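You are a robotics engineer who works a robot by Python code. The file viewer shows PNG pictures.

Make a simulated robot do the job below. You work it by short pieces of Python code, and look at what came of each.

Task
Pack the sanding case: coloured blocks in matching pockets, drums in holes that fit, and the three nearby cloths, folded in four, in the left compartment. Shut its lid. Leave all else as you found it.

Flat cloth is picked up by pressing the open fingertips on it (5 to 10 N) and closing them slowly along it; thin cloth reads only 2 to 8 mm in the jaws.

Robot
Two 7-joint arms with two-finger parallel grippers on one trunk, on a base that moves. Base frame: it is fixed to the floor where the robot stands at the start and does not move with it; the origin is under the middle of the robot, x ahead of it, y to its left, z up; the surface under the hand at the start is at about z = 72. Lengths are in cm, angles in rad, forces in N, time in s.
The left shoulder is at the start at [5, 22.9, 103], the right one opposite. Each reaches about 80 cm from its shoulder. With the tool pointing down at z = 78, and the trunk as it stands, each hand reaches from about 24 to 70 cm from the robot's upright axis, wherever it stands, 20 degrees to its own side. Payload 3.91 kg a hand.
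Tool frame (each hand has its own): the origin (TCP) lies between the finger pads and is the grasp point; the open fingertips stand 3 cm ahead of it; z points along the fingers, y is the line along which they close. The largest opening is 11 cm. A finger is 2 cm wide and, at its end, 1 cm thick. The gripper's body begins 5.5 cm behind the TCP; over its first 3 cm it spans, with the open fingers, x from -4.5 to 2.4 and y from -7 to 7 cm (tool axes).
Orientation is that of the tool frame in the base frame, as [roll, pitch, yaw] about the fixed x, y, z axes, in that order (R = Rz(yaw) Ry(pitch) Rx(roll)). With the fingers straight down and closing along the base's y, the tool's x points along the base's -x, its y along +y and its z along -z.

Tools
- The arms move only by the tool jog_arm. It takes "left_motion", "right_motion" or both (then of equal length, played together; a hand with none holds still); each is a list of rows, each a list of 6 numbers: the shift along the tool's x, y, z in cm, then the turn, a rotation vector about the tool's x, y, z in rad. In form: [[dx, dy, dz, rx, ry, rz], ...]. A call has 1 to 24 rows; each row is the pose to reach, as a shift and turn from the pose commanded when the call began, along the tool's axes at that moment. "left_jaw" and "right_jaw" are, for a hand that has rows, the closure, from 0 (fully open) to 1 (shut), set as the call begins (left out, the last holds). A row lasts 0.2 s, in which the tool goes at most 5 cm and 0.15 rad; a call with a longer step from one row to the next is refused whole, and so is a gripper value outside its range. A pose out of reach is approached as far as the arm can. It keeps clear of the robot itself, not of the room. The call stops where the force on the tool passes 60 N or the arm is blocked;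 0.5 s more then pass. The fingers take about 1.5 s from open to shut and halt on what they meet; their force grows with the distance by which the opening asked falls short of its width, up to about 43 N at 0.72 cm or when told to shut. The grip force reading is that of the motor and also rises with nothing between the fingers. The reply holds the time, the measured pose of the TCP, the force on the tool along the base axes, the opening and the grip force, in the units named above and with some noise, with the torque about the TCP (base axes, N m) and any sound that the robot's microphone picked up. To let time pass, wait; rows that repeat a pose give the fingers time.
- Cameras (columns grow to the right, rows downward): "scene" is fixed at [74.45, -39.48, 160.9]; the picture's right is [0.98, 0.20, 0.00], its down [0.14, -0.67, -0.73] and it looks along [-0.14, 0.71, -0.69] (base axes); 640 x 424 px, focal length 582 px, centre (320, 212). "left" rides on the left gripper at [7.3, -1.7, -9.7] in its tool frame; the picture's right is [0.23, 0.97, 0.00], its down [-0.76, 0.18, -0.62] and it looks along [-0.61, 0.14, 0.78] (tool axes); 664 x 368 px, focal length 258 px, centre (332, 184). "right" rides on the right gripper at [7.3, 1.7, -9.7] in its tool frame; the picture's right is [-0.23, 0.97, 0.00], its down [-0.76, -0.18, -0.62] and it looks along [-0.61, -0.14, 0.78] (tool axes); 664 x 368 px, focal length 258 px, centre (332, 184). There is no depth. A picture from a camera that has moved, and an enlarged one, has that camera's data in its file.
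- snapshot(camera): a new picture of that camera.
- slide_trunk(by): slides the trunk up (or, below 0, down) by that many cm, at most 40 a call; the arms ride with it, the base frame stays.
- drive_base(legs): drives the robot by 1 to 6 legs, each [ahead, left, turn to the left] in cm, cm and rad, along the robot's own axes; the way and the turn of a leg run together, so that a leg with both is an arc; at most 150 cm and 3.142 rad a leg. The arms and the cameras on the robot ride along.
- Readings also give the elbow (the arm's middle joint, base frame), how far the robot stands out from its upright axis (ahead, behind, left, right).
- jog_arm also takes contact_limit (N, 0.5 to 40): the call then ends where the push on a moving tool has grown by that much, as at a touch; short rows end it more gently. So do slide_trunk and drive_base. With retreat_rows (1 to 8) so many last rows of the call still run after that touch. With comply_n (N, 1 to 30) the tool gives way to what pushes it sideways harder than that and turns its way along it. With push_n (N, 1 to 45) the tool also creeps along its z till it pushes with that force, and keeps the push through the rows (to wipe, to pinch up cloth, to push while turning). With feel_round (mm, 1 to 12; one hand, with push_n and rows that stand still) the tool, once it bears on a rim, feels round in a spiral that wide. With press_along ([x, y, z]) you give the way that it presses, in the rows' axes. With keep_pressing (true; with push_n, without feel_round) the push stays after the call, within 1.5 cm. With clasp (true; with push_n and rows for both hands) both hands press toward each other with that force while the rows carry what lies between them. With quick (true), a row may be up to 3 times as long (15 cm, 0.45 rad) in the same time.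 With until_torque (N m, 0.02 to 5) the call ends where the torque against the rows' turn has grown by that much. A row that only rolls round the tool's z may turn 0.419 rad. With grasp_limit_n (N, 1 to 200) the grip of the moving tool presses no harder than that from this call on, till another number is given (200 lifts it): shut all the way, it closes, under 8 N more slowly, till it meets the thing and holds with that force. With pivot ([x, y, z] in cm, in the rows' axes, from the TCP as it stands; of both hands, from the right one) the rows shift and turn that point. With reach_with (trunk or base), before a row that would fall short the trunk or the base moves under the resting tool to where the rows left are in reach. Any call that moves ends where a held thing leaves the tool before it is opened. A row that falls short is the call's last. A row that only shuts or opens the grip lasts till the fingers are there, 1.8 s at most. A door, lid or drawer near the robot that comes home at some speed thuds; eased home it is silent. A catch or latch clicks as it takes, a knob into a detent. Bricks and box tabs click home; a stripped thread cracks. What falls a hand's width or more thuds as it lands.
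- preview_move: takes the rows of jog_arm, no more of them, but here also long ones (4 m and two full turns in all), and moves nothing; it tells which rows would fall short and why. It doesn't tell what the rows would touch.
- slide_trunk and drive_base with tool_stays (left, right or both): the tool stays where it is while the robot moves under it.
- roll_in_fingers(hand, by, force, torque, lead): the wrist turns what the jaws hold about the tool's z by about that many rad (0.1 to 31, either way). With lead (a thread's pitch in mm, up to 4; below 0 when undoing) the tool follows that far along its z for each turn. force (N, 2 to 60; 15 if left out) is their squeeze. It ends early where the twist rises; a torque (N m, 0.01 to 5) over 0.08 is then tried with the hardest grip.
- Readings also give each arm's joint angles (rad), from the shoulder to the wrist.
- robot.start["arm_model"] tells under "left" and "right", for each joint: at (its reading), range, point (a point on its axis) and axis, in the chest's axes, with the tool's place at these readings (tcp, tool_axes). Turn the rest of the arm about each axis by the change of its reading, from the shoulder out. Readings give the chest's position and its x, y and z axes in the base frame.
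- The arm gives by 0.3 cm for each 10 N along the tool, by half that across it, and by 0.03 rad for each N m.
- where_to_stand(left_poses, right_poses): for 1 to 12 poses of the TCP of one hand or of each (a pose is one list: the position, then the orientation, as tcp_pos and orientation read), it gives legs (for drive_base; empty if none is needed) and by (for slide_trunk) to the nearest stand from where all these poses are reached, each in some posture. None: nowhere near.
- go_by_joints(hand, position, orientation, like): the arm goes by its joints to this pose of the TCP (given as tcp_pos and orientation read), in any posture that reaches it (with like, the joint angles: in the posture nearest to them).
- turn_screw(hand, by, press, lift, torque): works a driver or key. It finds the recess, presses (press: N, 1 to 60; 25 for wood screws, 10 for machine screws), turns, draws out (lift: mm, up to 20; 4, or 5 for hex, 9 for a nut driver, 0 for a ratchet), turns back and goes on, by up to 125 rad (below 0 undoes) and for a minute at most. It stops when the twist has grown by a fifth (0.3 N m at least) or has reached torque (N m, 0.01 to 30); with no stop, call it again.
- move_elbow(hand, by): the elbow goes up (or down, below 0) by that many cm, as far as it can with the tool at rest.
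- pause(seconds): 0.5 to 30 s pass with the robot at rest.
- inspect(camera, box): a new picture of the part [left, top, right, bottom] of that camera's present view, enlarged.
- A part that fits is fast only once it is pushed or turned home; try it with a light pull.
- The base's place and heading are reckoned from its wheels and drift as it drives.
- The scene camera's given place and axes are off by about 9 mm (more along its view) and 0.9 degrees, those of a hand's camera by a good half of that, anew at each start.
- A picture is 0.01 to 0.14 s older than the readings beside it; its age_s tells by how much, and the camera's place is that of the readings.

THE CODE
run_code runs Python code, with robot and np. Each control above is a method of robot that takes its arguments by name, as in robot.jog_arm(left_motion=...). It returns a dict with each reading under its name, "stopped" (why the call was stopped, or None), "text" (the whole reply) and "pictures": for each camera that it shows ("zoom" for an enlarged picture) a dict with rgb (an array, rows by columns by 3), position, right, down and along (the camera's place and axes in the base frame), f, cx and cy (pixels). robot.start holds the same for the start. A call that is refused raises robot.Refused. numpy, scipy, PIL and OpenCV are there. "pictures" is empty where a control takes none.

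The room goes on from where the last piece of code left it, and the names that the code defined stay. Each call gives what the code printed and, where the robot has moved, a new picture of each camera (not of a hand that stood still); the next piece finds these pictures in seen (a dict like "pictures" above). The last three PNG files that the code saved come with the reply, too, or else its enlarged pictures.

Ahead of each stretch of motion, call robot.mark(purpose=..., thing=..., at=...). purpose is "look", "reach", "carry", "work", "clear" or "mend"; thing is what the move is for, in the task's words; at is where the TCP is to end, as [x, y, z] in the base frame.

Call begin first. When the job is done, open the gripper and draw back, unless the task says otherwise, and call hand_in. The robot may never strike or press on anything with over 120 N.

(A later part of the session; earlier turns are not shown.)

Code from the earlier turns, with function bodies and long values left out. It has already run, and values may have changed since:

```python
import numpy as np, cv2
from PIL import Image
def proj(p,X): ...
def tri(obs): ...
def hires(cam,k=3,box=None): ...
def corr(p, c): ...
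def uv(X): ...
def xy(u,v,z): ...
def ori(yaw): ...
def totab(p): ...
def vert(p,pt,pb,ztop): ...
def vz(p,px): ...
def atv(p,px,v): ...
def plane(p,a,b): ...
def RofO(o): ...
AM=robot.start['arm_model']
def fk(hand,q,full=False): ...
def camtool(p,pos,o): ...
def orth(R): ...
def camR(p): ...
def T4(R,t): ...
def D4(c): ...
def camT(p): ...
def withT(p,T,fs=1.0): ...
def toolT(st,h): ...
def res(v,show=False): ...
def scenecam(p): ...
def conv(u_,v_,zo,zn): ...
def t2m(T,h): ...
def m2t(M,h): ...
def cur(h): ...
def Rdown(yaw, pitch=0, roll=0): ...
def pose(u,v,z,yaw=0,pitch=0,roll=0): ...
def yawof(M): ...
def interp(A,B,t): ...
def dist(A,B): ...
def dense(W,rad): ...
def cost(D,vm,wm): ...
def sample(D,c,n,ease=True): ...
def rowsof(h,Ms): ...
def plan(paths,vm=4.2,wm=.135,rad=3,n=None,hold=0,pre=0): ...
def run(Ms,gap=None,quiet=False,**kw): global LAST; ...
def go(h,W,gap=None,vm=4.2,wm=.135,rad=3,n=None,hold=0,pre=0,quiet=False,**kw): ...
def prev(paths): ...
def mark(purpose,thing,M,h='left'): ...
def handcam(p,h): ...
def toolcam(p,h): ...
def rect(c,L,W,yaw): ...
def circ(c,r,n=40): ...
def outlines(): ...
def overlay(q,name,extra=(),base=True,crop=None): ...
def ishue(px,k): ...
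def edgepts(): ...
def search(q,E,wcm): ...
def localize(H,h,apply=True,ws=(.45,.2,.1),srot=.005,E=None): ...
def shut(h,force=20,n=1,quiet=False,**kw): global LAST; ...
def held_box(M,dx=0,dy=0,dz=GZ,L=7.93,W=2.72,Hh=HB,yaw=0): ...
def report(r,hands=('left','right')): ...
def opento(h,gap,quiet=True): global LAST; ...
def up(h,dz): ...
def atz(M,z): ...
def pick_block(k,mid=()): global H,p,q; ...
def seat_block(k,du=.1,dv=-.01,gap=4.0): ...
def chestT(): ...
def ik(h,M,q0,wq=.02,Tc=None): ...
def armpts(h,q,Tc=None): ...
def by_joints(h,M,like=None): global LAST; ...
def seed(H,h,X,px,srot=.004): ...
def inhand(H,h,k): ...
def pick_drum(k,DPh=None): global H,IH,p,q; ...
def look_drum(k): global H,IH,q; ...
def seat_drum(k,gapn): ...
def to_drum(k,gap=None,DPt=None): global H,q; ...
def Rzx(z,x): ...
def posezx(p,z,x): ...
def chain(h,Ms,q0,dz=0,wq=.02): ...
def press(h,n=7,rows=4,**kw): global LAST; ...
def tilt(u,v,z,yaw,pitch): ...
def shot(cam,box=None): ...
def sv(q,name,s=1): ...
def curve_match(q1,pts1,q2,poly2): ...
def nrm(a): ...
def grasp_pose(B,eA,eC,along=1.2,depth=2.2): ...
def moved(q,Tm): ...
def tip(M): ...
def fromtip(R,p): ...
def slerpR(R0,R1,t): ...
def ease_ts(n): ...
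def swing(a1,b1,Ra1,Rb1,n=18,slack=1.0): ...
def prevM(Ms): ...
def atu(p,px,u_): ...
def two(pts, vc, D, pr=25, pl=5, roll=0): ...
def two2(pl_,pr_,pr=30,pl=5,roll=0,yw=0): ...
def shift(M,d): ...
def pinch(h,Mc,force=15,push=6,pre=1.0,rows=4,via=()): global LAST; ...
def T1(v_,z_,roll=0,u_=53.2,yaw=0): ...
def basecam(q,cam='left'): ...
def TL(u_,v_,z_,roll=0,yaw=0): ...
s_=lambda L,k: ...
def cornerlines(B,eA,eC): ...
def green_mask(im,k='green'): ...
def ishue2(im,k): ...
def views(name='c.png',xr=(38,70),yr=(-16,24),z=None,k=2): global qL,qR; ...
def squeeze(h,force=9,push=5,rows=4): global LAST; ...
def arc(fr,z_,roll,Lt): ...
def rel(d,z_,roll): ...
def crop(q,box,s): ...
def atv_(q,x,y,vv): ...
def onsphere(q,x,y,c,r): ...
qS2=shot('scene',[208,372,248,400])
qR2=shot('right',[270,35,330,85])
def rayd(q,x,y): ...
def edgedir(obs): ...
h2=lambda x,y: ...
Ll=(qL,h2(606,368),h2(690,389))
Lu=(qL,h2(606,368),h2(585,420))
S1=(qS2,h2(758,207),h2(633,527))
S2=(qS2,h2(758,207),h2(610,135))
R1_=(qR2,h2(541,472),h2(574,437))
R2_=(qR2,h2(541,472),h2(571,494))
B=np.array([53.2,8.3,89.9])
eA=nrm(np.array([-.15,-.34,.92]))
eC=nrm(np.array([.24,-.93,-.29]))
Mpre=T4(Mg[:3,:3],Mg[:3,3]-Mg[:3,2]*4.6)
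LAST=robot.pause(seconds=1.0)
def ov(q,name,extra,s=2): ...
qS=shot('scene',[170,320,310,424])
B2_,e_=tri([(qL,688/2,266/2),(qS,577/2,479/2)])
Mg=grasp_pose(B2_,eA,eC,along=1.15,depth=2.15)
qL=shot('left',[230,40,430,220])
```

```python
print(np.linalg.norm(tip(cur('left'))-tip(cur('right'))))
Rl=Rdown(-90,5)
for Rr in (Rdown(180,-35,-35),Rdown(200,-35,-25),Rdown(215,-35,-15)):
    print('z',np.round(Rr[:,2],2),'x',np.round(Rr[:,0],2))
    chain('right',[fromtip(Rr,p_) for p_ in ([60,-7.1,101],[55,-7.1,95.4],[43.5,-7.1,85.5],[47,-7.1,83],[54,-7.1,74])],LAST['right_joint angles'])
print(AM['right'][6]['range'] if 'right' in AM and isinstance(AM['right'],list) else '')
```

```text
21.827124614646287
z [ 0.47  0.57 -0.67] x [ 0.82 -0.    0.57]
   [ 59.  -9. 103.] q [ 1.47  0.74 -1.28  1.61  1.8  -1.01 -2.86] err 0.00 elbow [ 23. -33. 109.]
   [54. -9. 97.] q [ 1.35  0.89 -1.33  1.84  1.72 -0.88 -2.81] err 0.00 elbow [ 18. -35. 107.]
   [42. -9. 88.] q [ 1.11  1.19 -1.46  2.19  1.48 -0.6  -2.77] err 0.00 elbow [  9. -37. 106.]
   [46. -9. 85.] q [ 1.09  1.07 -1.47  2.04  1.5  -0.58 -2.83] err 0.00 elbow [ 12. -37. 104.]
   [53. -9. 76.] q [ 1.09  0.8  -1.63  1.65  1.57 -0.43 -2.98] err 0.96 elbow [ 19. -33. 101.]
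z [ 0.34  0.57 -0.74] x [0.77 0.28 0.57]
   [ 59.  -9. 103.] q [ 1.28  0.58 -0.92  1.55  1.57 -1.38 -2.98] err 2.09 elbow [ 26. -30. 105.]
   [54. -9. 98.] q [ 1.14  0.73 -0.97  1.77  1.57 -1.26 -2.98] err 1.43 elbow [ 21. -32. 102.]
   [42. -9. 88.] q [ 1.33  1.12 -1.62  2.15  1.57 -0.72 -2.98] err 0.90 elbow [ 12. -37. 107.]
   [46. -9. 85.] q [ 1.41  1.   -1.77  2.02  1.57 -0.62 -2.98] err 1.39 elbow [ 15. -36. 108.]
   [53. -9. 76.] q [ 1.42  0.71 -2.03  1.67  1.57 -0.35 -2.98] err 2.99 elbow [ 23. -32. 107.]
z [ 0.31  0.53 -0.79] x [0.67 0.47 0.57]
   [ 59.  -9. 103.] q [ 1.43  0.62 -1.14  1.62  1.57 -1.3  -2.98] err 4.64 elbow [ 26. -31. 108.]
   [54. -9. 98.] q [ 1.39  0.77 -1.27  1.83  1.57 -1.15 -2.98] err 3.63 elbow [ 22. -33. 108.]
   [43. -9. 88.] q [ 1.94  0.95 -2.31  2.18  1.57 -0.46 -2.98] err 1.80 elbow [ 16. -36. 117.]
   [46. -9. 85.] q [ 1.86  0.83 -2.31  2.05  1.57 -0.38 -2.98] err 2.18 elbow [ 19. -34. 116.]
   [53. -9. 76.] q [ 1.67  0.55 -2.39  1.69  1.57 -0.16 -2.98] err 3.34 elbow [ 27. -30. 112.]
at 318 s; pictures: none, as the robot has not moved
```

```python
RR=Rdown(174,-35,-35)
Ms=swing([60,-7.0,101.0],[60,15.2,99.8],RR,Rl,n=18,slack=1.0)
prevM(Ms)
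mark('work','yellow cloth',Ms['left'][-1],'left')
run(Ms)
LAST=robot.pause(seconds=1.0)
qS=shot('scene',[150,220,400,424]); sv(qS,'a.png',2)
qL=handcam(hires('left',2),'left'); sv(qL,'b.png')
qR=handcam(hires('right',2),'right'); sv(qR,'c.png')
```

```text
every row is in reach
right pos [ 58.45  -8.54 103.07] yaw -164.1 z [ 0.533  0.517 -0.67 ] F [-0.9, 1.3, -0.6] gap 0.26 grip 14.8 q [ 1.49  0.76 -1.31  1.68  1.69 -0.95 -2.67]
left pos [ 60.    15.48 102.8 ] yaw -90.2 z [ 0.004 -0.088 -0.996] F [-1.4, -0.6, -0.9] gap 0.21 grip 17.6 q [ 1.84  0.62 -1.63  1.56  1.82 -1.6  -0.32]
   | time_s: 323.6
at 325 s; pictures: scene, right, left, a.png, b.png, c.png
```

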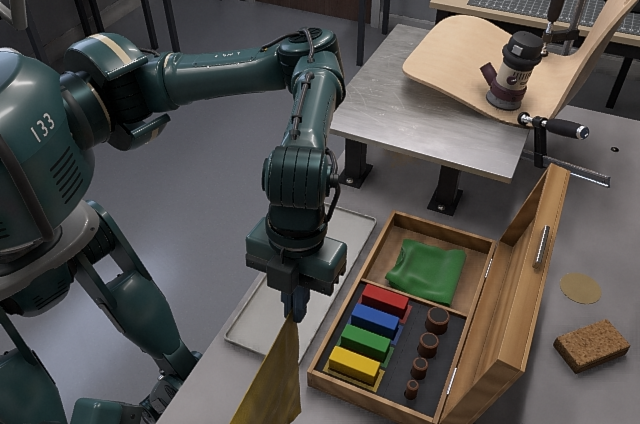

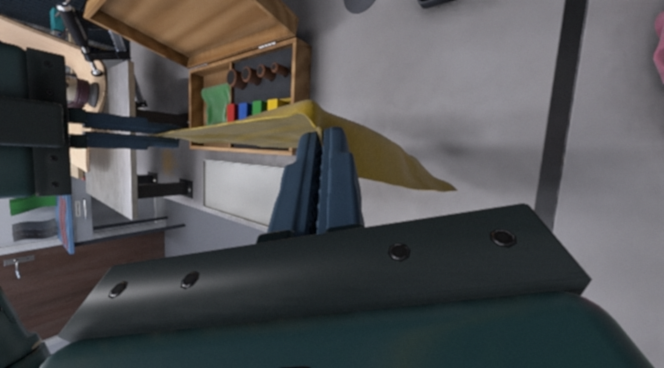

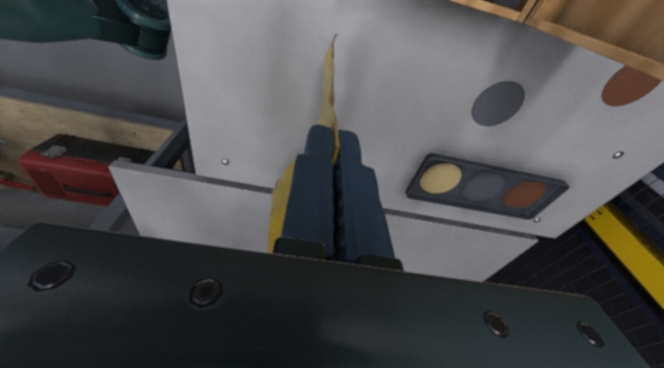

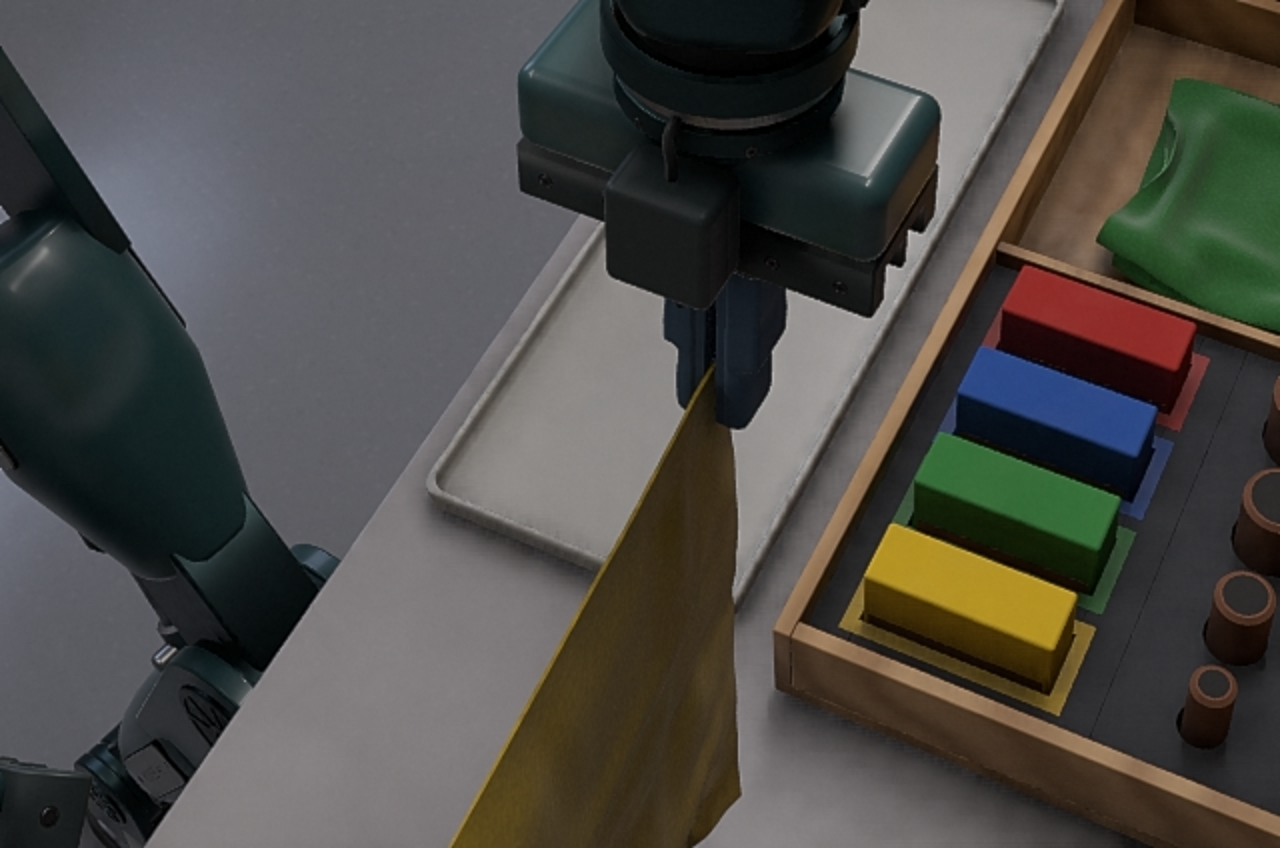

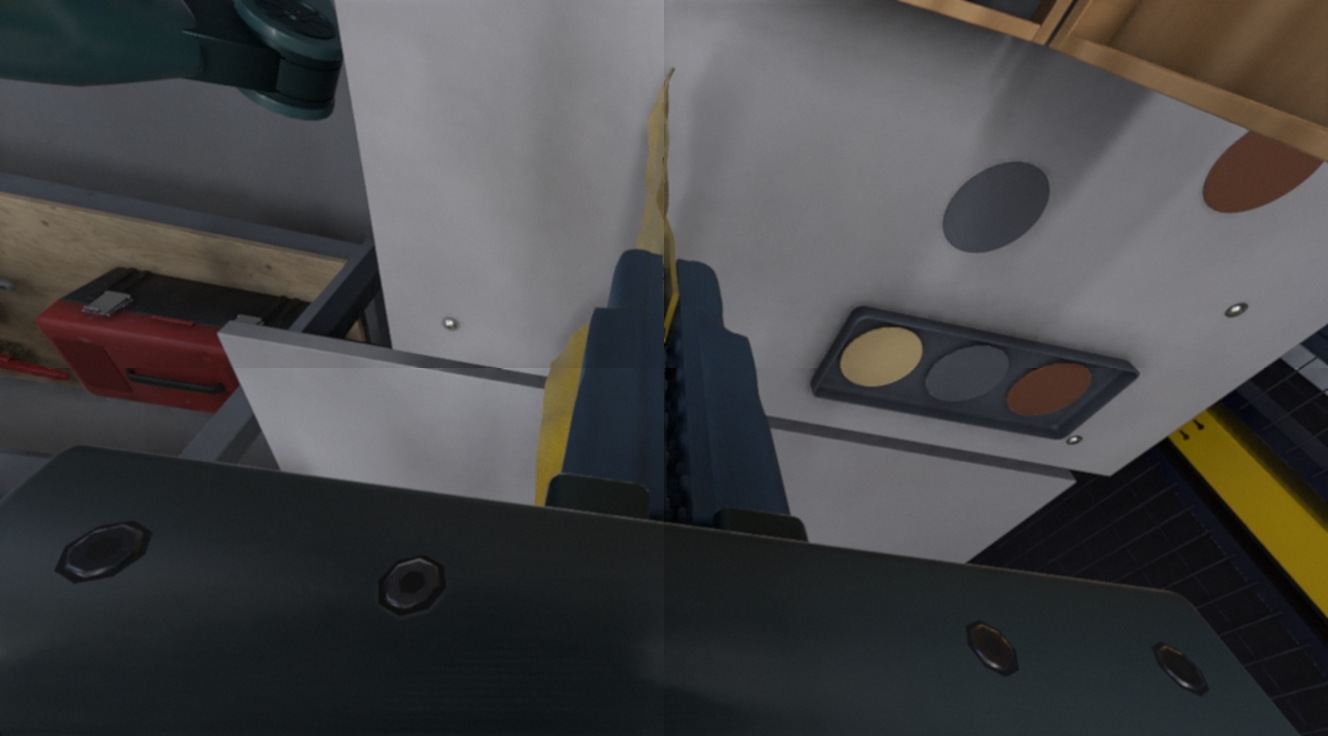

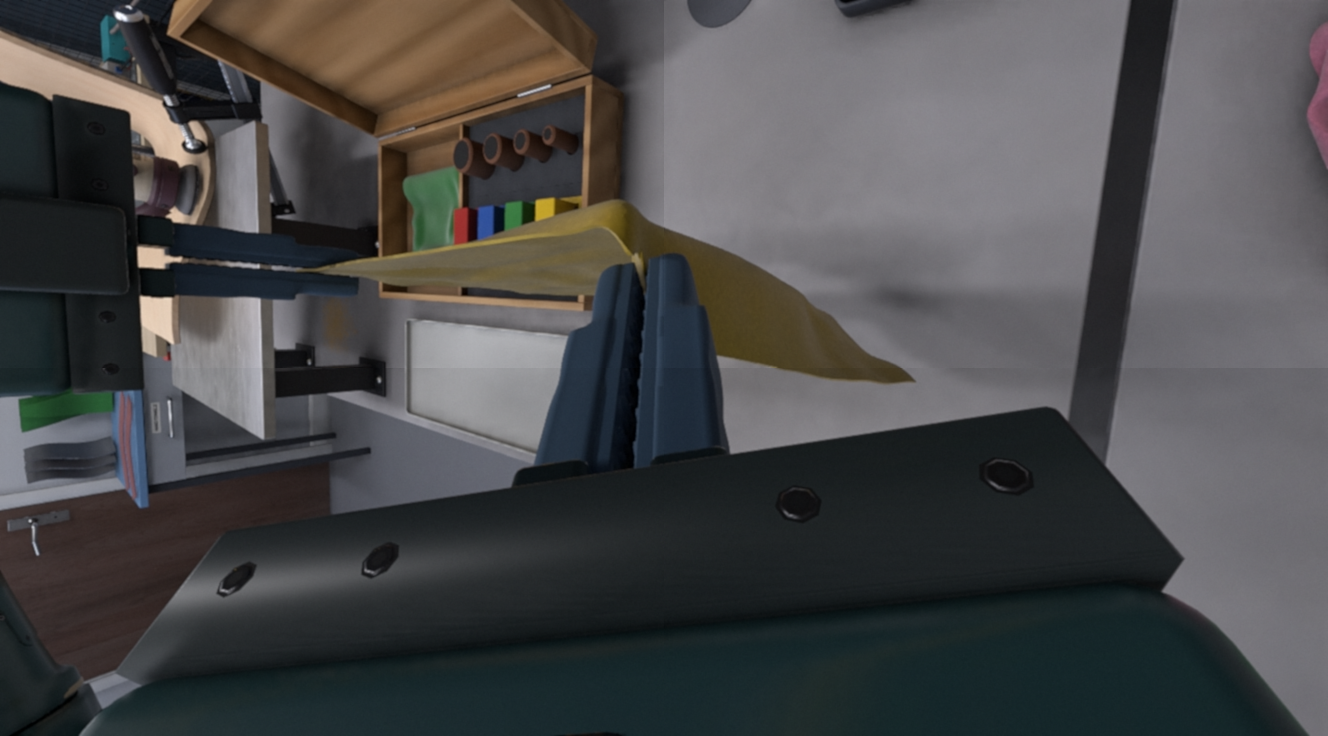

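```python
Ar=tip(cur('right'));Al=tip(cur('left'))
print('right low',[onsphere(qR,913,380,Ar,r_)[1] for r_ in (25,26)])
print('left low',tri([(qL,673,68),(qS,741/2,794/2)]),[onsphere(qL,673,68,Al,r_)[1] for r_ in (24.5,25.5)])
def both(uz,dv=0,Rr=None,Rl_=None):
    Rr=RR if Rr is None else Rr; Rl_=Rl if Rl_ is None else Rl_
    return {'right':[fromtip(Rr,[u_,-7.0+dv,z_+1.2]) for u_,z_ in uz],'left':[fromtip(Rl_,[u_,15.2+dv,z_]) for u_,z_ in uz]}
Wb=both([(63.5,97.2),(60,95.4),(55,93.6),(43.5,84.2)])
chain('right',Wb['right'],LAST['right_joint angles']);chain('left',Wb['left'],LAST['left_joint angles']);
```

```text
right low [array([55.9, -9.8, 76.5]), array([55.8, -9.6, 75.5])]
left low (array([60.384, 14.291, 75.305]), [0.14738893367400951, 0.14738893367400902]) [array([60.5, 14.4, 75.3]), array([60.6, 14.1, 74.3])]
   [ 62.  -9. 100.] q [ 1.44  0.67 -1.33  1.53  1.7  -0.93 -2.77] err 0.00 elbow [ 25. -32. 109.]
   [58. -9. 99.] q [ 1.41  0.77 -1.34  1.69  1.65 -0.88 -2.7 ] err 0.00 elbow [ 22. -33. 108.]
   [53. -9. 97.] q [ 1.36  0.91 -1.36  1.9   1.58 -0.82 -2.61] err 0.00 elbow [ 18. -35. 107.]
   [42. -9. 87.] q [ 1.1   1.19 -1.48  2.25  1.25 -0.58 -2.49] err 0.00 elbow [  9. -37. 105.]
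   [ 64.  15. 100.] q [ 1.79  0.58 -1.65  1.42  1.78 -1.56 -0.43] err 0.00 elbow [ 50.  43. 117.]
   [60. 15. 98.] q [ 1.77  0.63 -1.66  1.59  1.77 -1.52 -0.31] err 0.00 elbow [ 49.  45. 116.]
   [55. 15. 97.] q [ 1.76  0.68 -1.68  1.81  1.74 -1.47 -0.15] err 0.00 elbow [ 49.  46. 116.]
   [44. 15. 87.] q [ 1.59  0.67 -1.78  2.19  1.46 -1.32  0.26] err 0.00 elbow [ 50.  46. 111.]
at 325 s; pictures: none, as the robot has not moved
```

```python
Wb=both([(64.5,97.3),(62.3,95.0),(55,93.7),(43.5,84.2)])
Ms=plan(Wb,vm=2.0,wm=.1,rad=1.5); print(len(Ms['left']))
mark('work','yellow cloth',Wb['left'][-1],'left')
run(Ms)
views('c.png',xr=(38,66),yr=(-16,24))
sv(qL,'a.png'); sv(qR,'b.png')
```

```text
17
right pos [41.88 -8.63 87.49] yaw -163.9 z [ 0.524  0.526 -0.67 ] F [-0.8, 1.5, -0.6] gap 0.26 grip 14.6 q [ 1.14  1.2  -1.52  2.24  1.27 -0.56 -2.51]
left pos [43.44 15.43 87.26] yaw -90.1 z [-0.007 -0.088 -0.996] F [-1.1, -0.8, -0.8] gap 0.21 grip 17.1 q [ 1.63  0.66 -1.82  2.18  1.48 -1.28  0.26]
   | time_s: 328.8
at 329 s; pictures: scene, right, left, c.png, a.png, b.png
```

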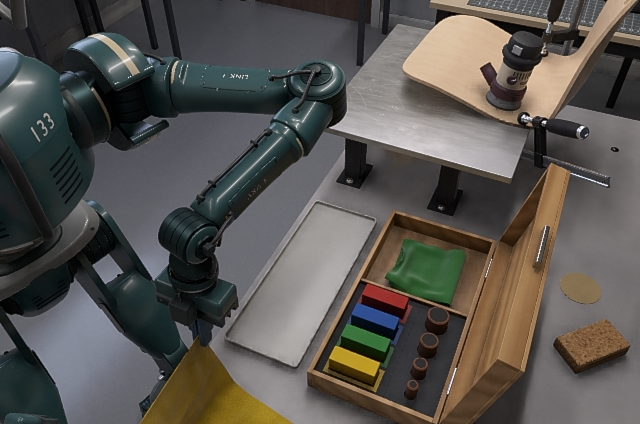

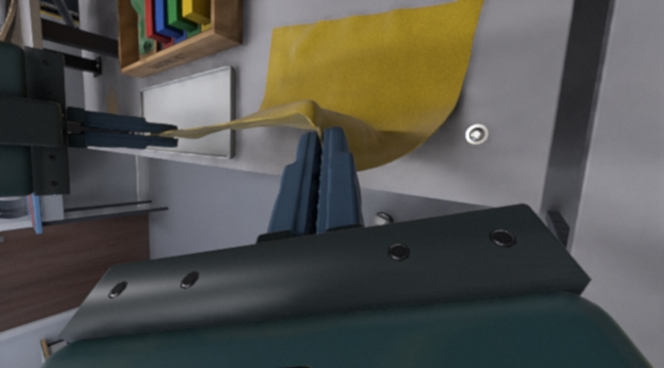

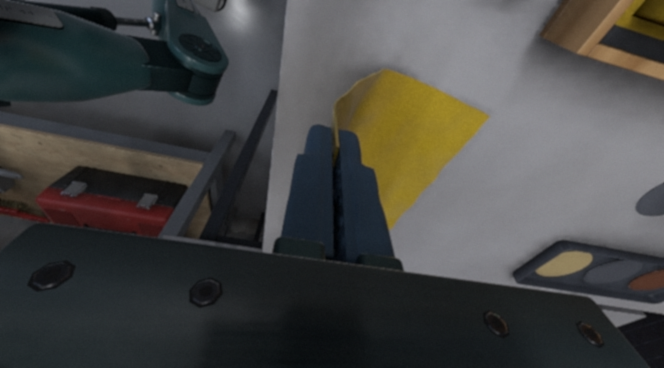

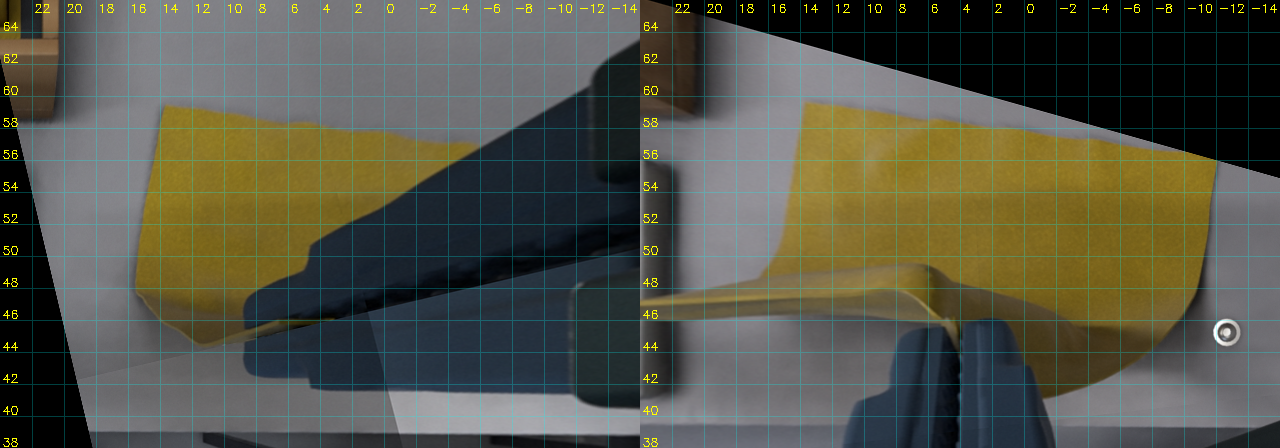

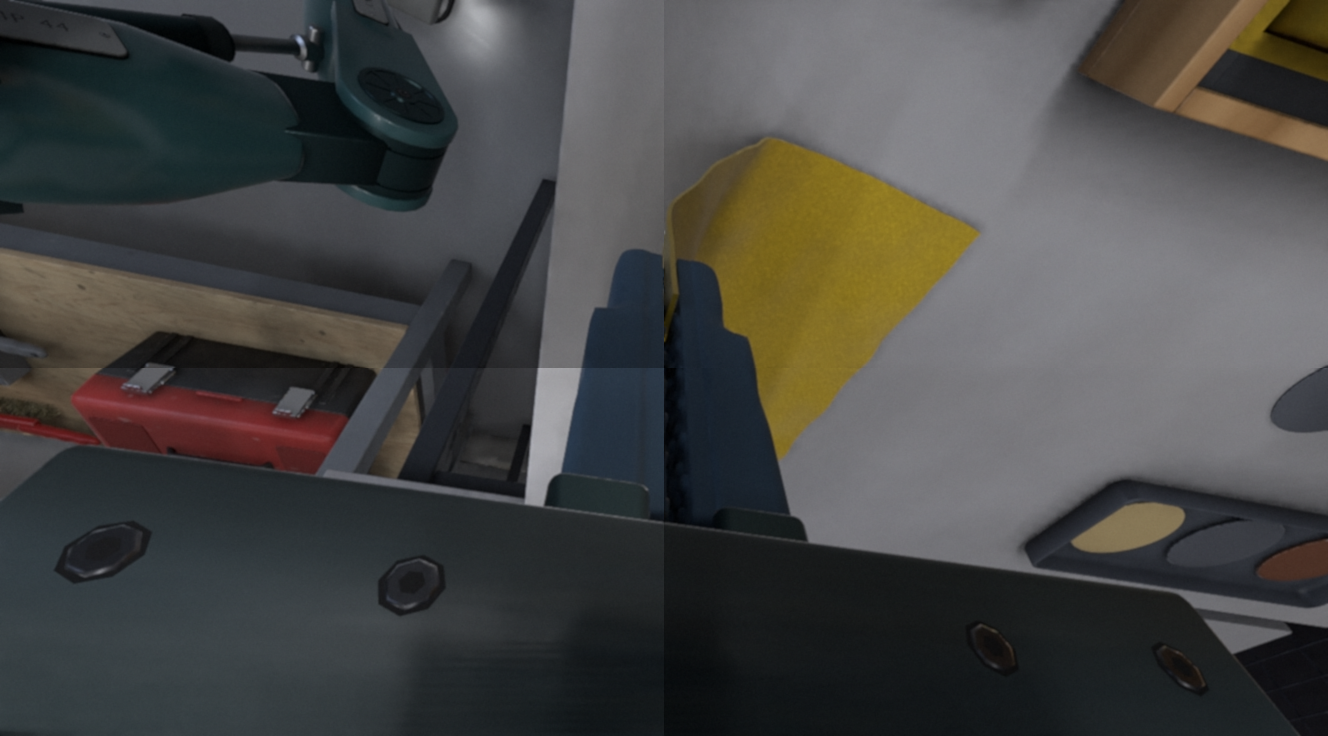

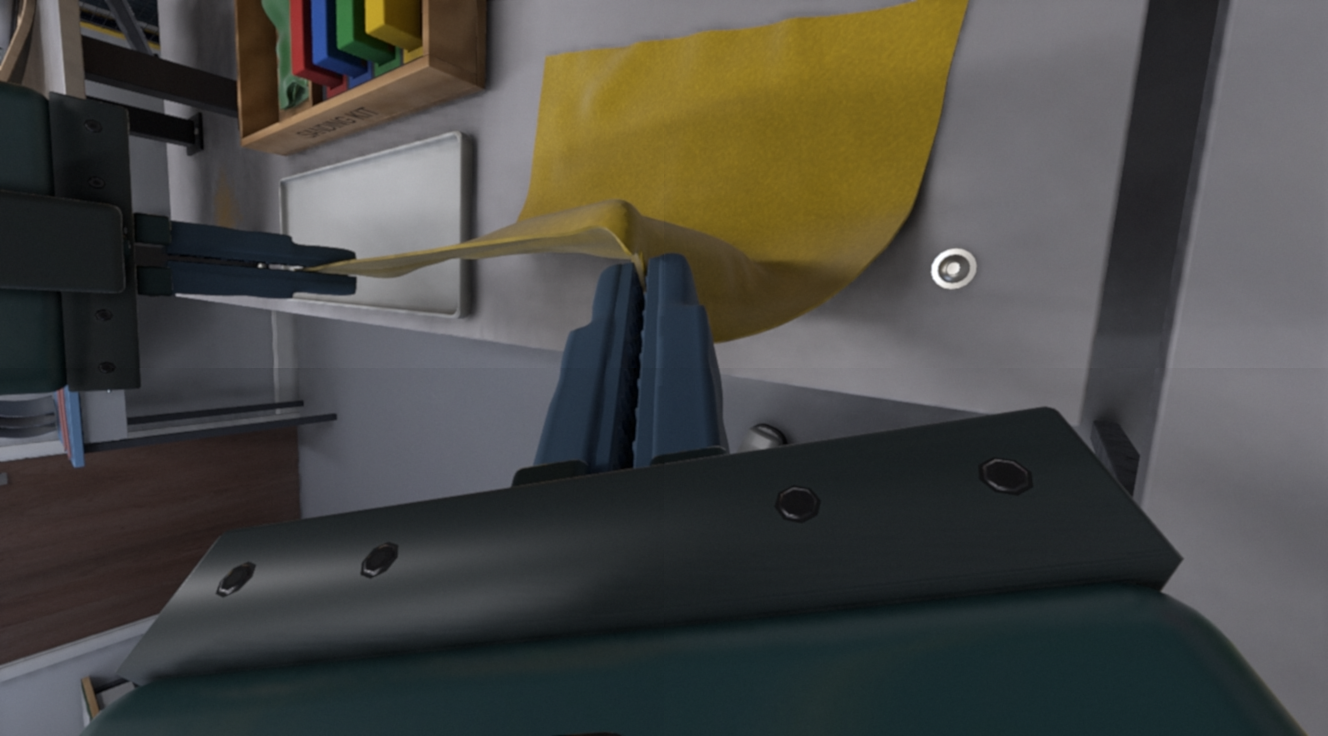

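```python
def foldpath(CL,CR,Rl0,Rr0,Rl1,Rr1,short=(3.0,3.0),inl=1.15,sp=22.1,zl=72.9,zr=73.3):
    CL=np.array(CL,float);CR=np.array(CR,float);l=nrm(CL-CR);d=np.array([l[1],-l[0]])
    pl=CL-d*short[0]-l*inl; pr=CL-d*short[1]-l*(inl+sp)
    out={}
    for h,pe,R0_,R1_,ze in (('left',pl,Rl0,Rl1,zl),('right',pr,Rr0,Rr1,zr)):
        p0=tip(cur(h));W=[]
        for f,g in ((.3,.19),(.68,.53),(1,1)):
            xy=p0[:2]*(1-f)+pe*f; W.append(fromtip(slerpR(R0_,R1_,f),[xy[0],xy[1],p0[2]*(1-g)+ze*g]))
        out[h]=W
    return out
Wf=foldpath((59.4,13.8),(56,-12.1),Rl,RR,Rdown(-97.5,5,-18),Rdown(167,-25,-35))
chain('right',Wf['right'],LAST['right_joint angles']);chain('left',Wf['left'],LAST['left_joint angles'])
print(tip(Wf['left'][-1]),tip(Wf['right'][-1]))
Ms=plan(Wf,vm=2.0,wm=.1,rad=3)
mark('work','yellow cloth',Wf['left'][-1],'left')
run(Ms)
views('c.png',xr=(38,66),yr=(-16,24))
sv(qL,'a.png'); sv(qR,'b.png')
```

```text
[45. -9. 85.] q [ 1.13  1.1  -1.52  2.11  1.29 -0.58 -2.5 ] err 0.00 elbow [ 11. -37. 105.]
   [ 49. -10.  81.] q [ 1.11  0.96 -1.54  1.9   1.36 -0.57 -2.55] err 0.00 elbow [ 15. -35. 103.]
   [ 52. -10.  76.] q [ 1.04  0.82 -1.55  1.65  1.46 -0.54 -2.67] err 0.00 elbow [ 18. -33. 100.]
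   [48. 15. 85.] q [ 1.57  0.65 -1.81  1.97  1.58 -1.27 -0.01] err 0.00 elbow [ 50.  45. 111.]
   [53. 14. 81.] q [ 1.46  0.56 -1.79  1.62  1.7  -1.29 -0.35] err 0.00 elbow [ 50.  43. 108.]
   [57. 13. 76.] q [ 1.33  0.41 -1.77  1.21  1.79 -1.35 -0.67] err 0.00 elbow [ 50.  38. 104.]
[56.276 13.05  72.9  ] [53.399 -8.862 73.3  ]
left pos [57.3  13.18 75.74] yaw -98.8 z [-0.318 -0.043 -0.947] F [-1.7, -0.6, -0.1] gap 0.21 grip 17.6 q [ 1.35  0.41 -1.79  1.2   1.81 -1.33 -0.67]
right pos [ 52.05 -10.38  75.47] yaw -176.5 z [ 0.464  0.477 -0.746] F [-1.0, 1.2, -0.5] gap 0.26 grip 15.1 q [ 1.04  0.82 -1.54  1.64  1.45 -0.55 -2.67]
   | time_s: 331.6
at 332 s; pictures: scene, right, left, c.png, a.png, b.png
```

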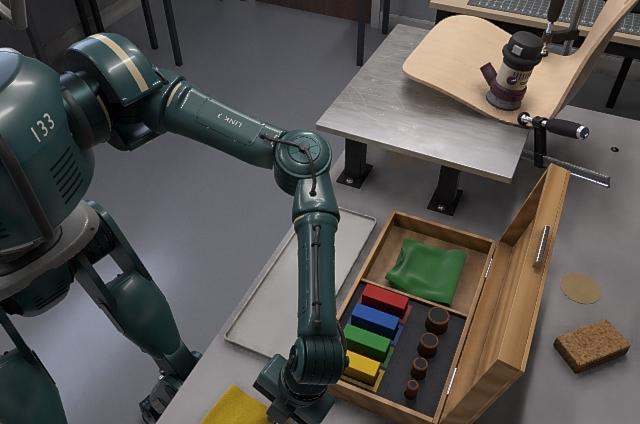

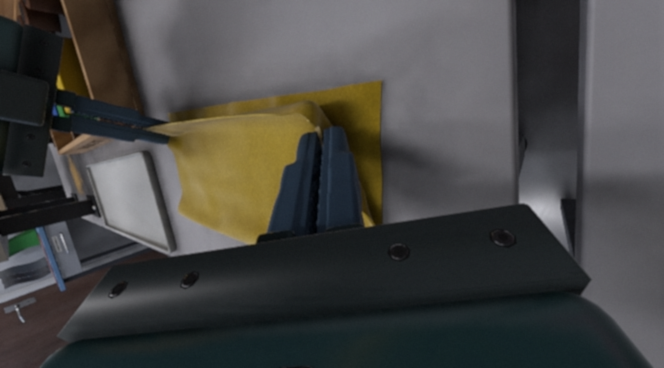

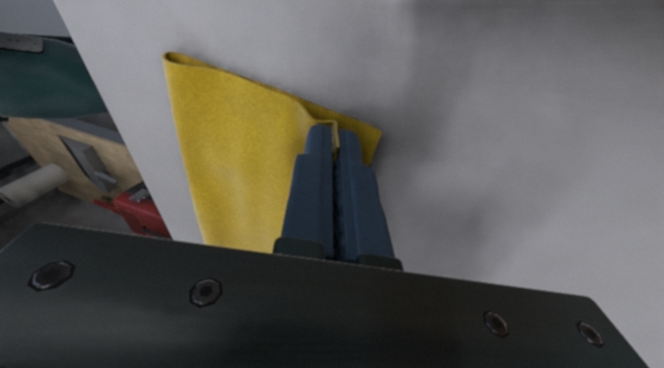

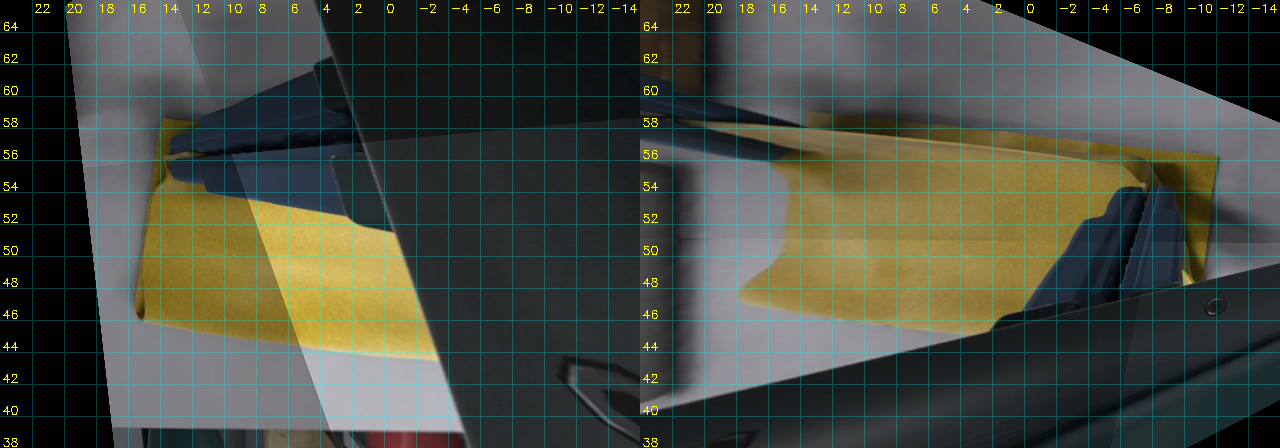

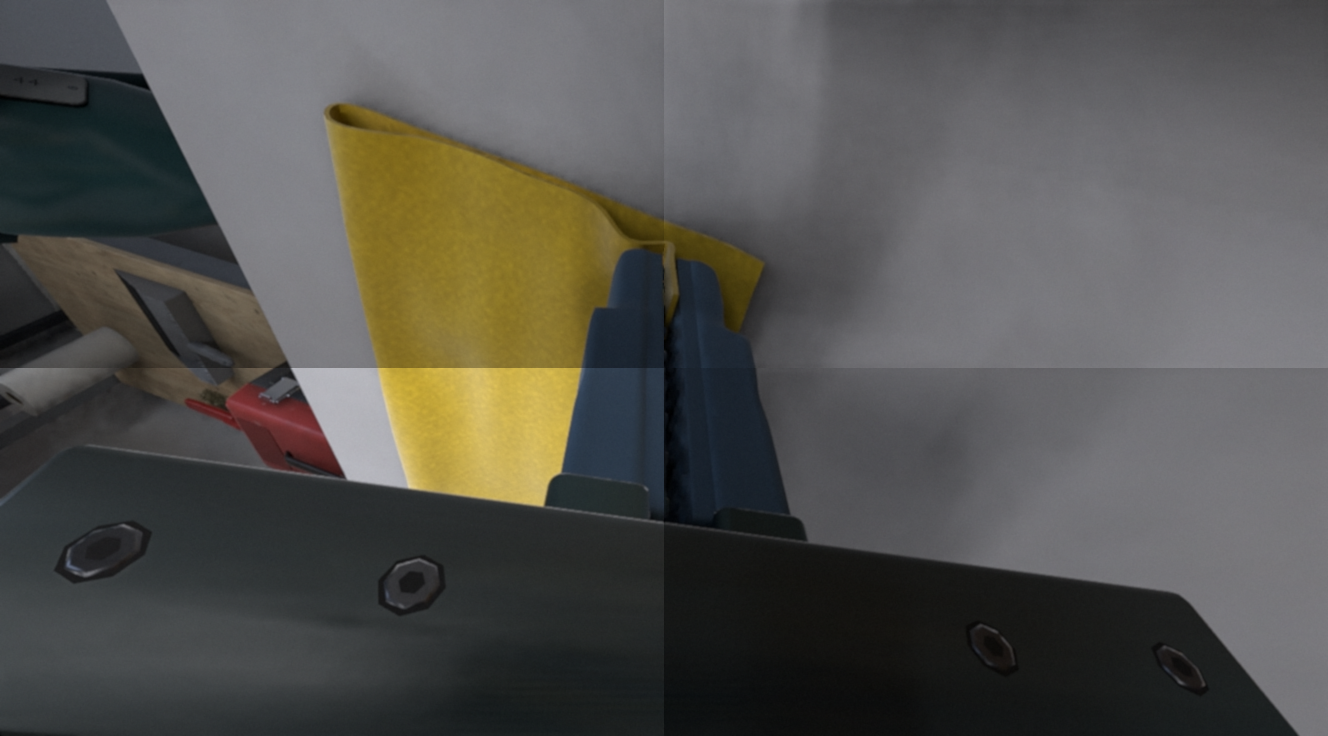

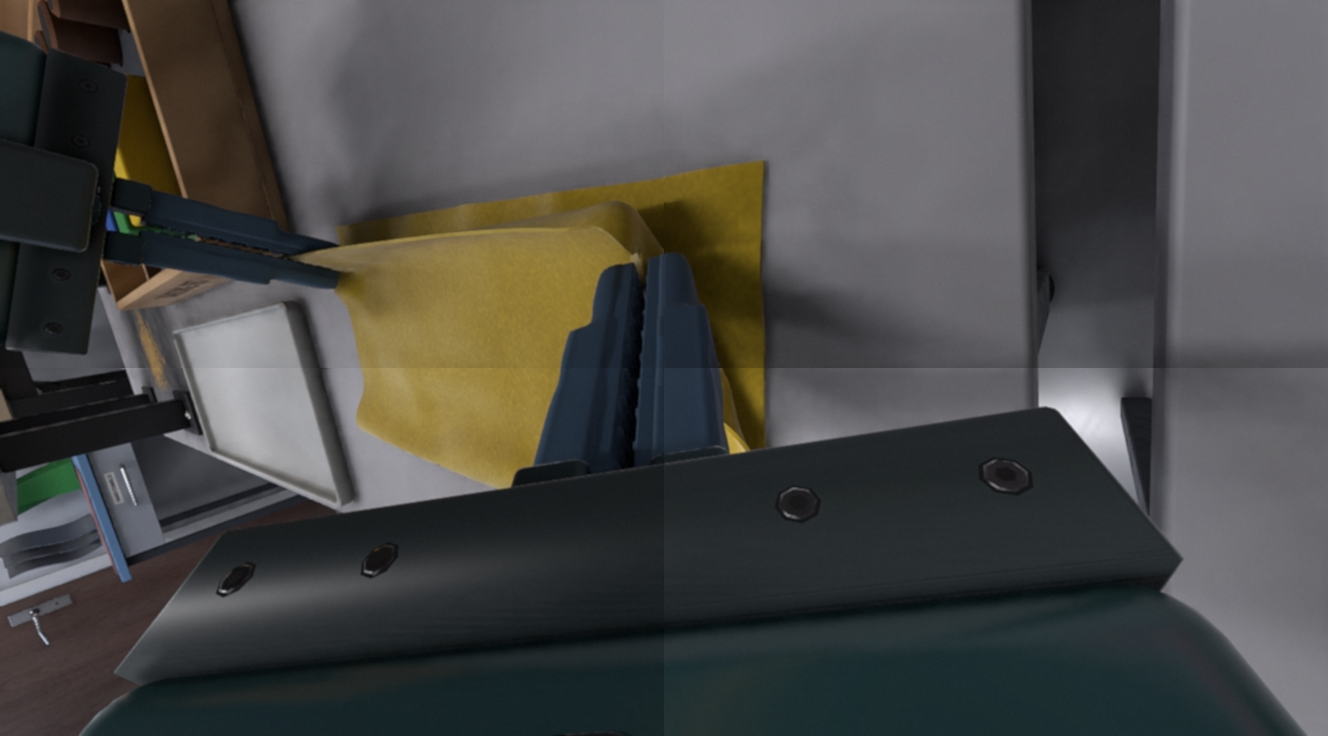

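```python
Ml,Mr=cur('left'),cur('right')
relL=[shift(Ml,d_) for d_ in ([0,0,.15],[0,0,.35],[.05,0,.55],[.1,0,.7],[.3,0,1.0],[.6,0,1.6],[.9,0,2.6],[1.0,0,4.0])]
relR=[shift(Mr,d_) for d_ in ([0,0,.2],[.05,-.15,.45],[.15,-.5,.7],[.35,-1.1,.8],[.6,-2.0,.8],[.9,-3.0,.9],[1.1,-4.0,1.5],[1.3,-4.8,3.0])]
hl=TL(52.3,13.3,79.5,-4,-8); hr=fromtip(Rdown(150,-15,-15),[55,-18,84])
DDl=dense([relL[-1],interp(relL[-1],shift(hl,[0,0,2]),.5),hl],2);DDr=dense([relR[-1],hr],2)
Ms={'left':relL+sample(DDl,cost(DDl,3,.135),14),'right':relR+sample(DDr,cost(DDr,3,.135),14)}
prevM(Ms)
mark('clear','yellow cloth',hl,'left')
run(Ms,gap={'left':3.0,'right':3.0})
views('c.png',xr=(38,66),yr=(-16,24))
sv(qL,'a.png'); sv(qR,'b.png')
```

```text
every row is in reach
left pos [52.21 13.5  82.48] yaw -8.2 z [-0.008 -0.071 -0.997] F [-0.2, -0.1, -0.7] gap 2.99 grip 0.0 q [ 1.59  0.57 -1.92  1.81  1.52 -1.17  1.4 ]
right pos [ 53.95 -18.33  86.79] yaw 154.0 z [ 0.348  0.105 -0.932] F [-1.1, 0.9, -1.0] gap 2.96 grip 0.0 q [ 1.42  0.83 -1.58  1.68  1.35 -1.1  -2.07]
   | time_s: 336.5
at 336 s; pictures: scene, right, left, c.png, a.png, b.png
```

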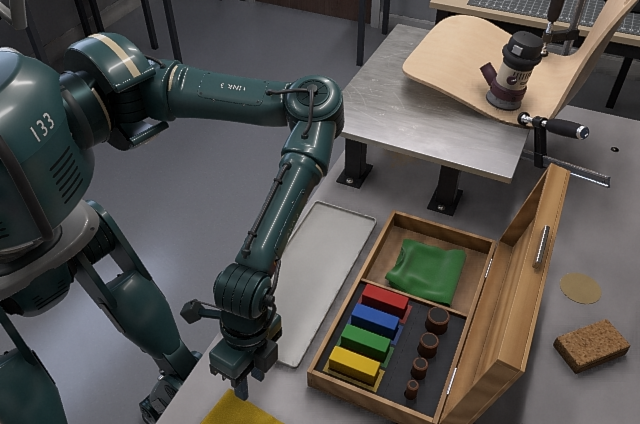

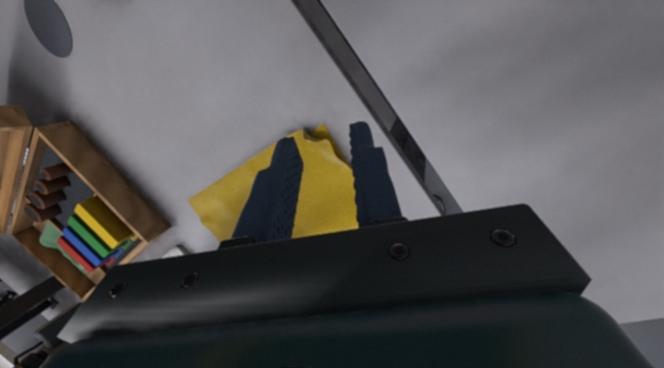

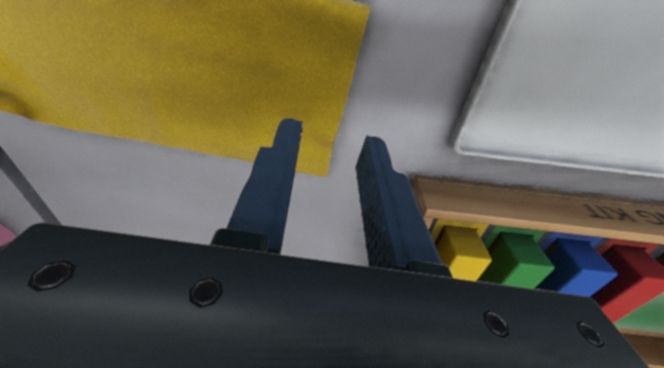

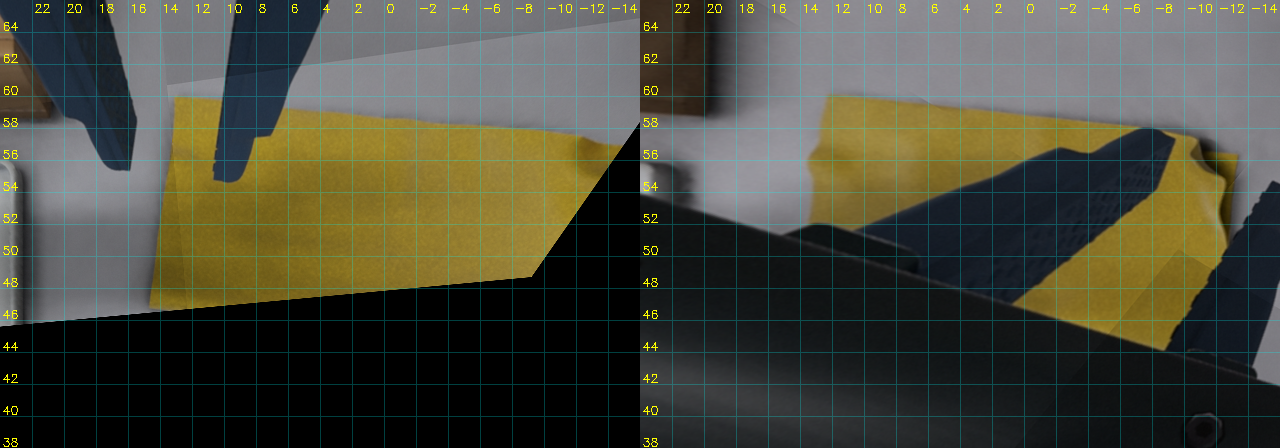

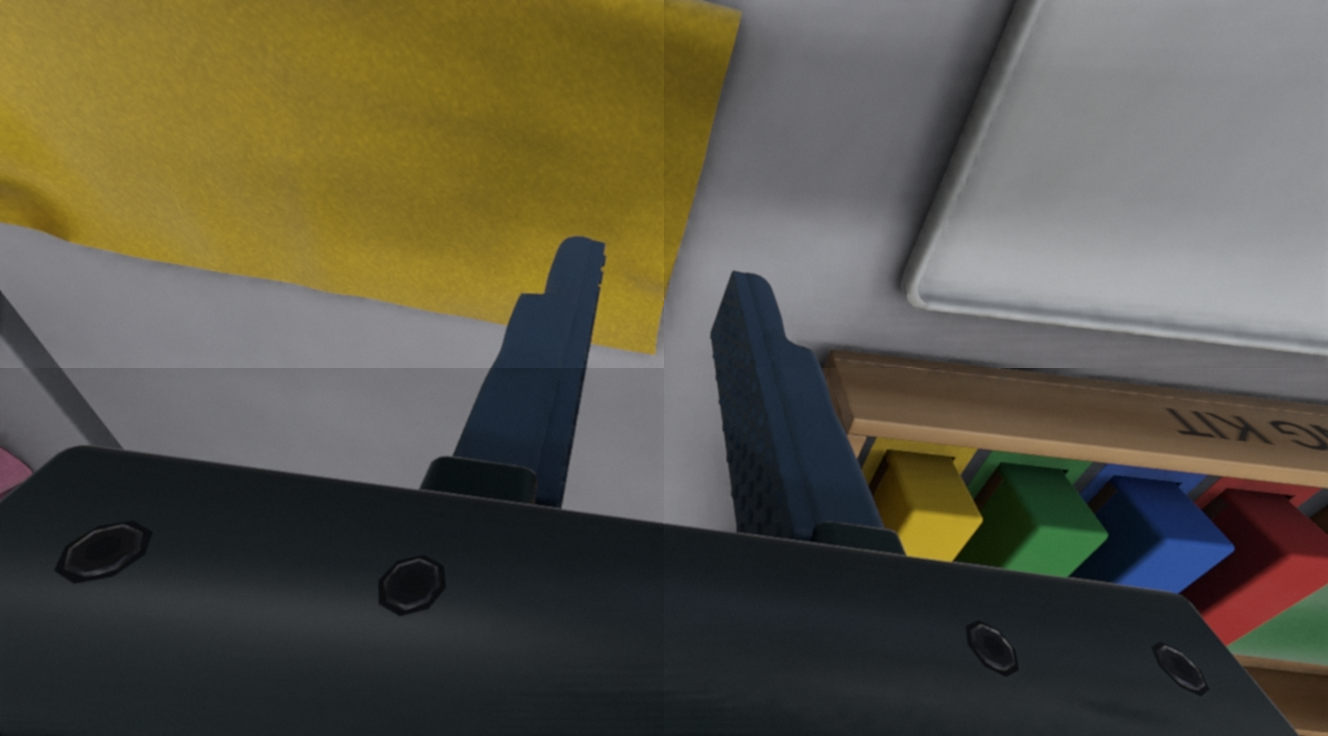

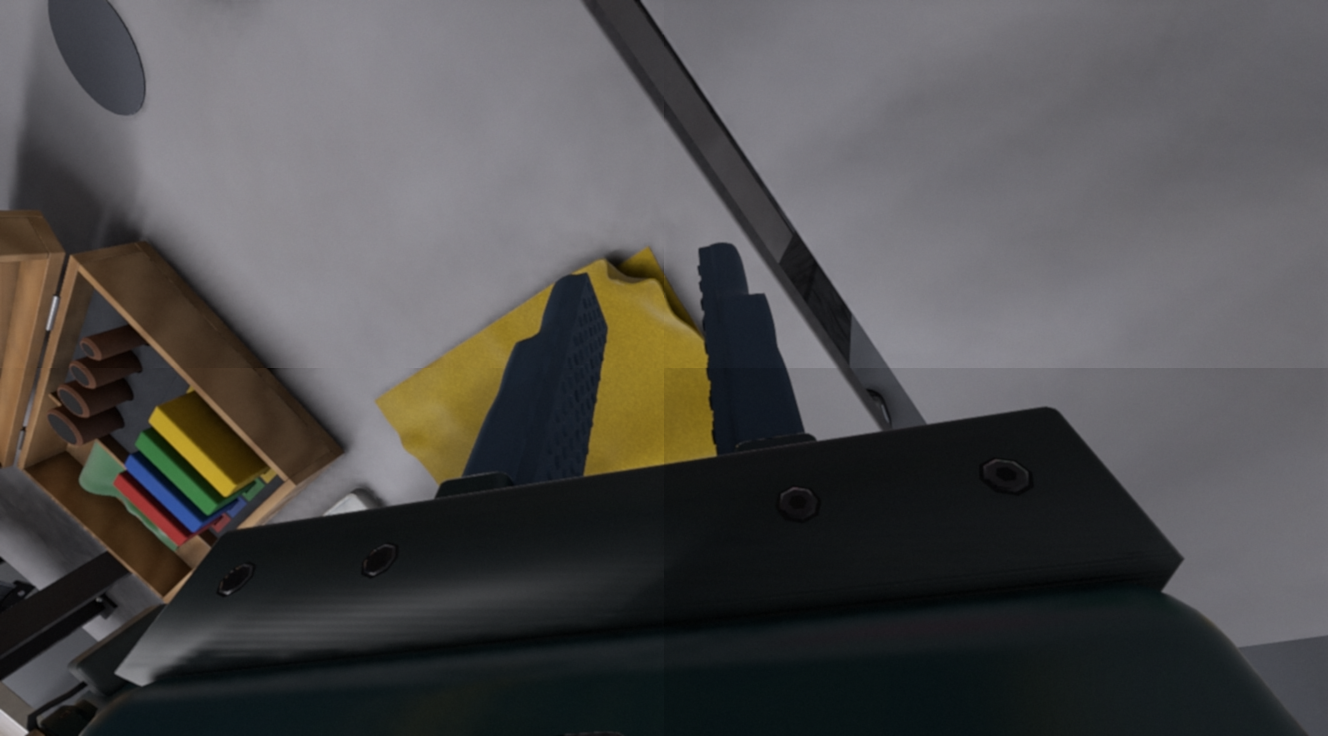

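```python
q_=shot('right',[280,110,370,180]); sv(q_,'a.png',2)
q_=shot('left',[0,60,90,140]); sv(q_,'b.png',2)
q_=shot('scene',[190,375,300,424]); sv(q_,'c.png',2)
```

```text
at 336 s; pictures: a.png, b.png, c.png
```

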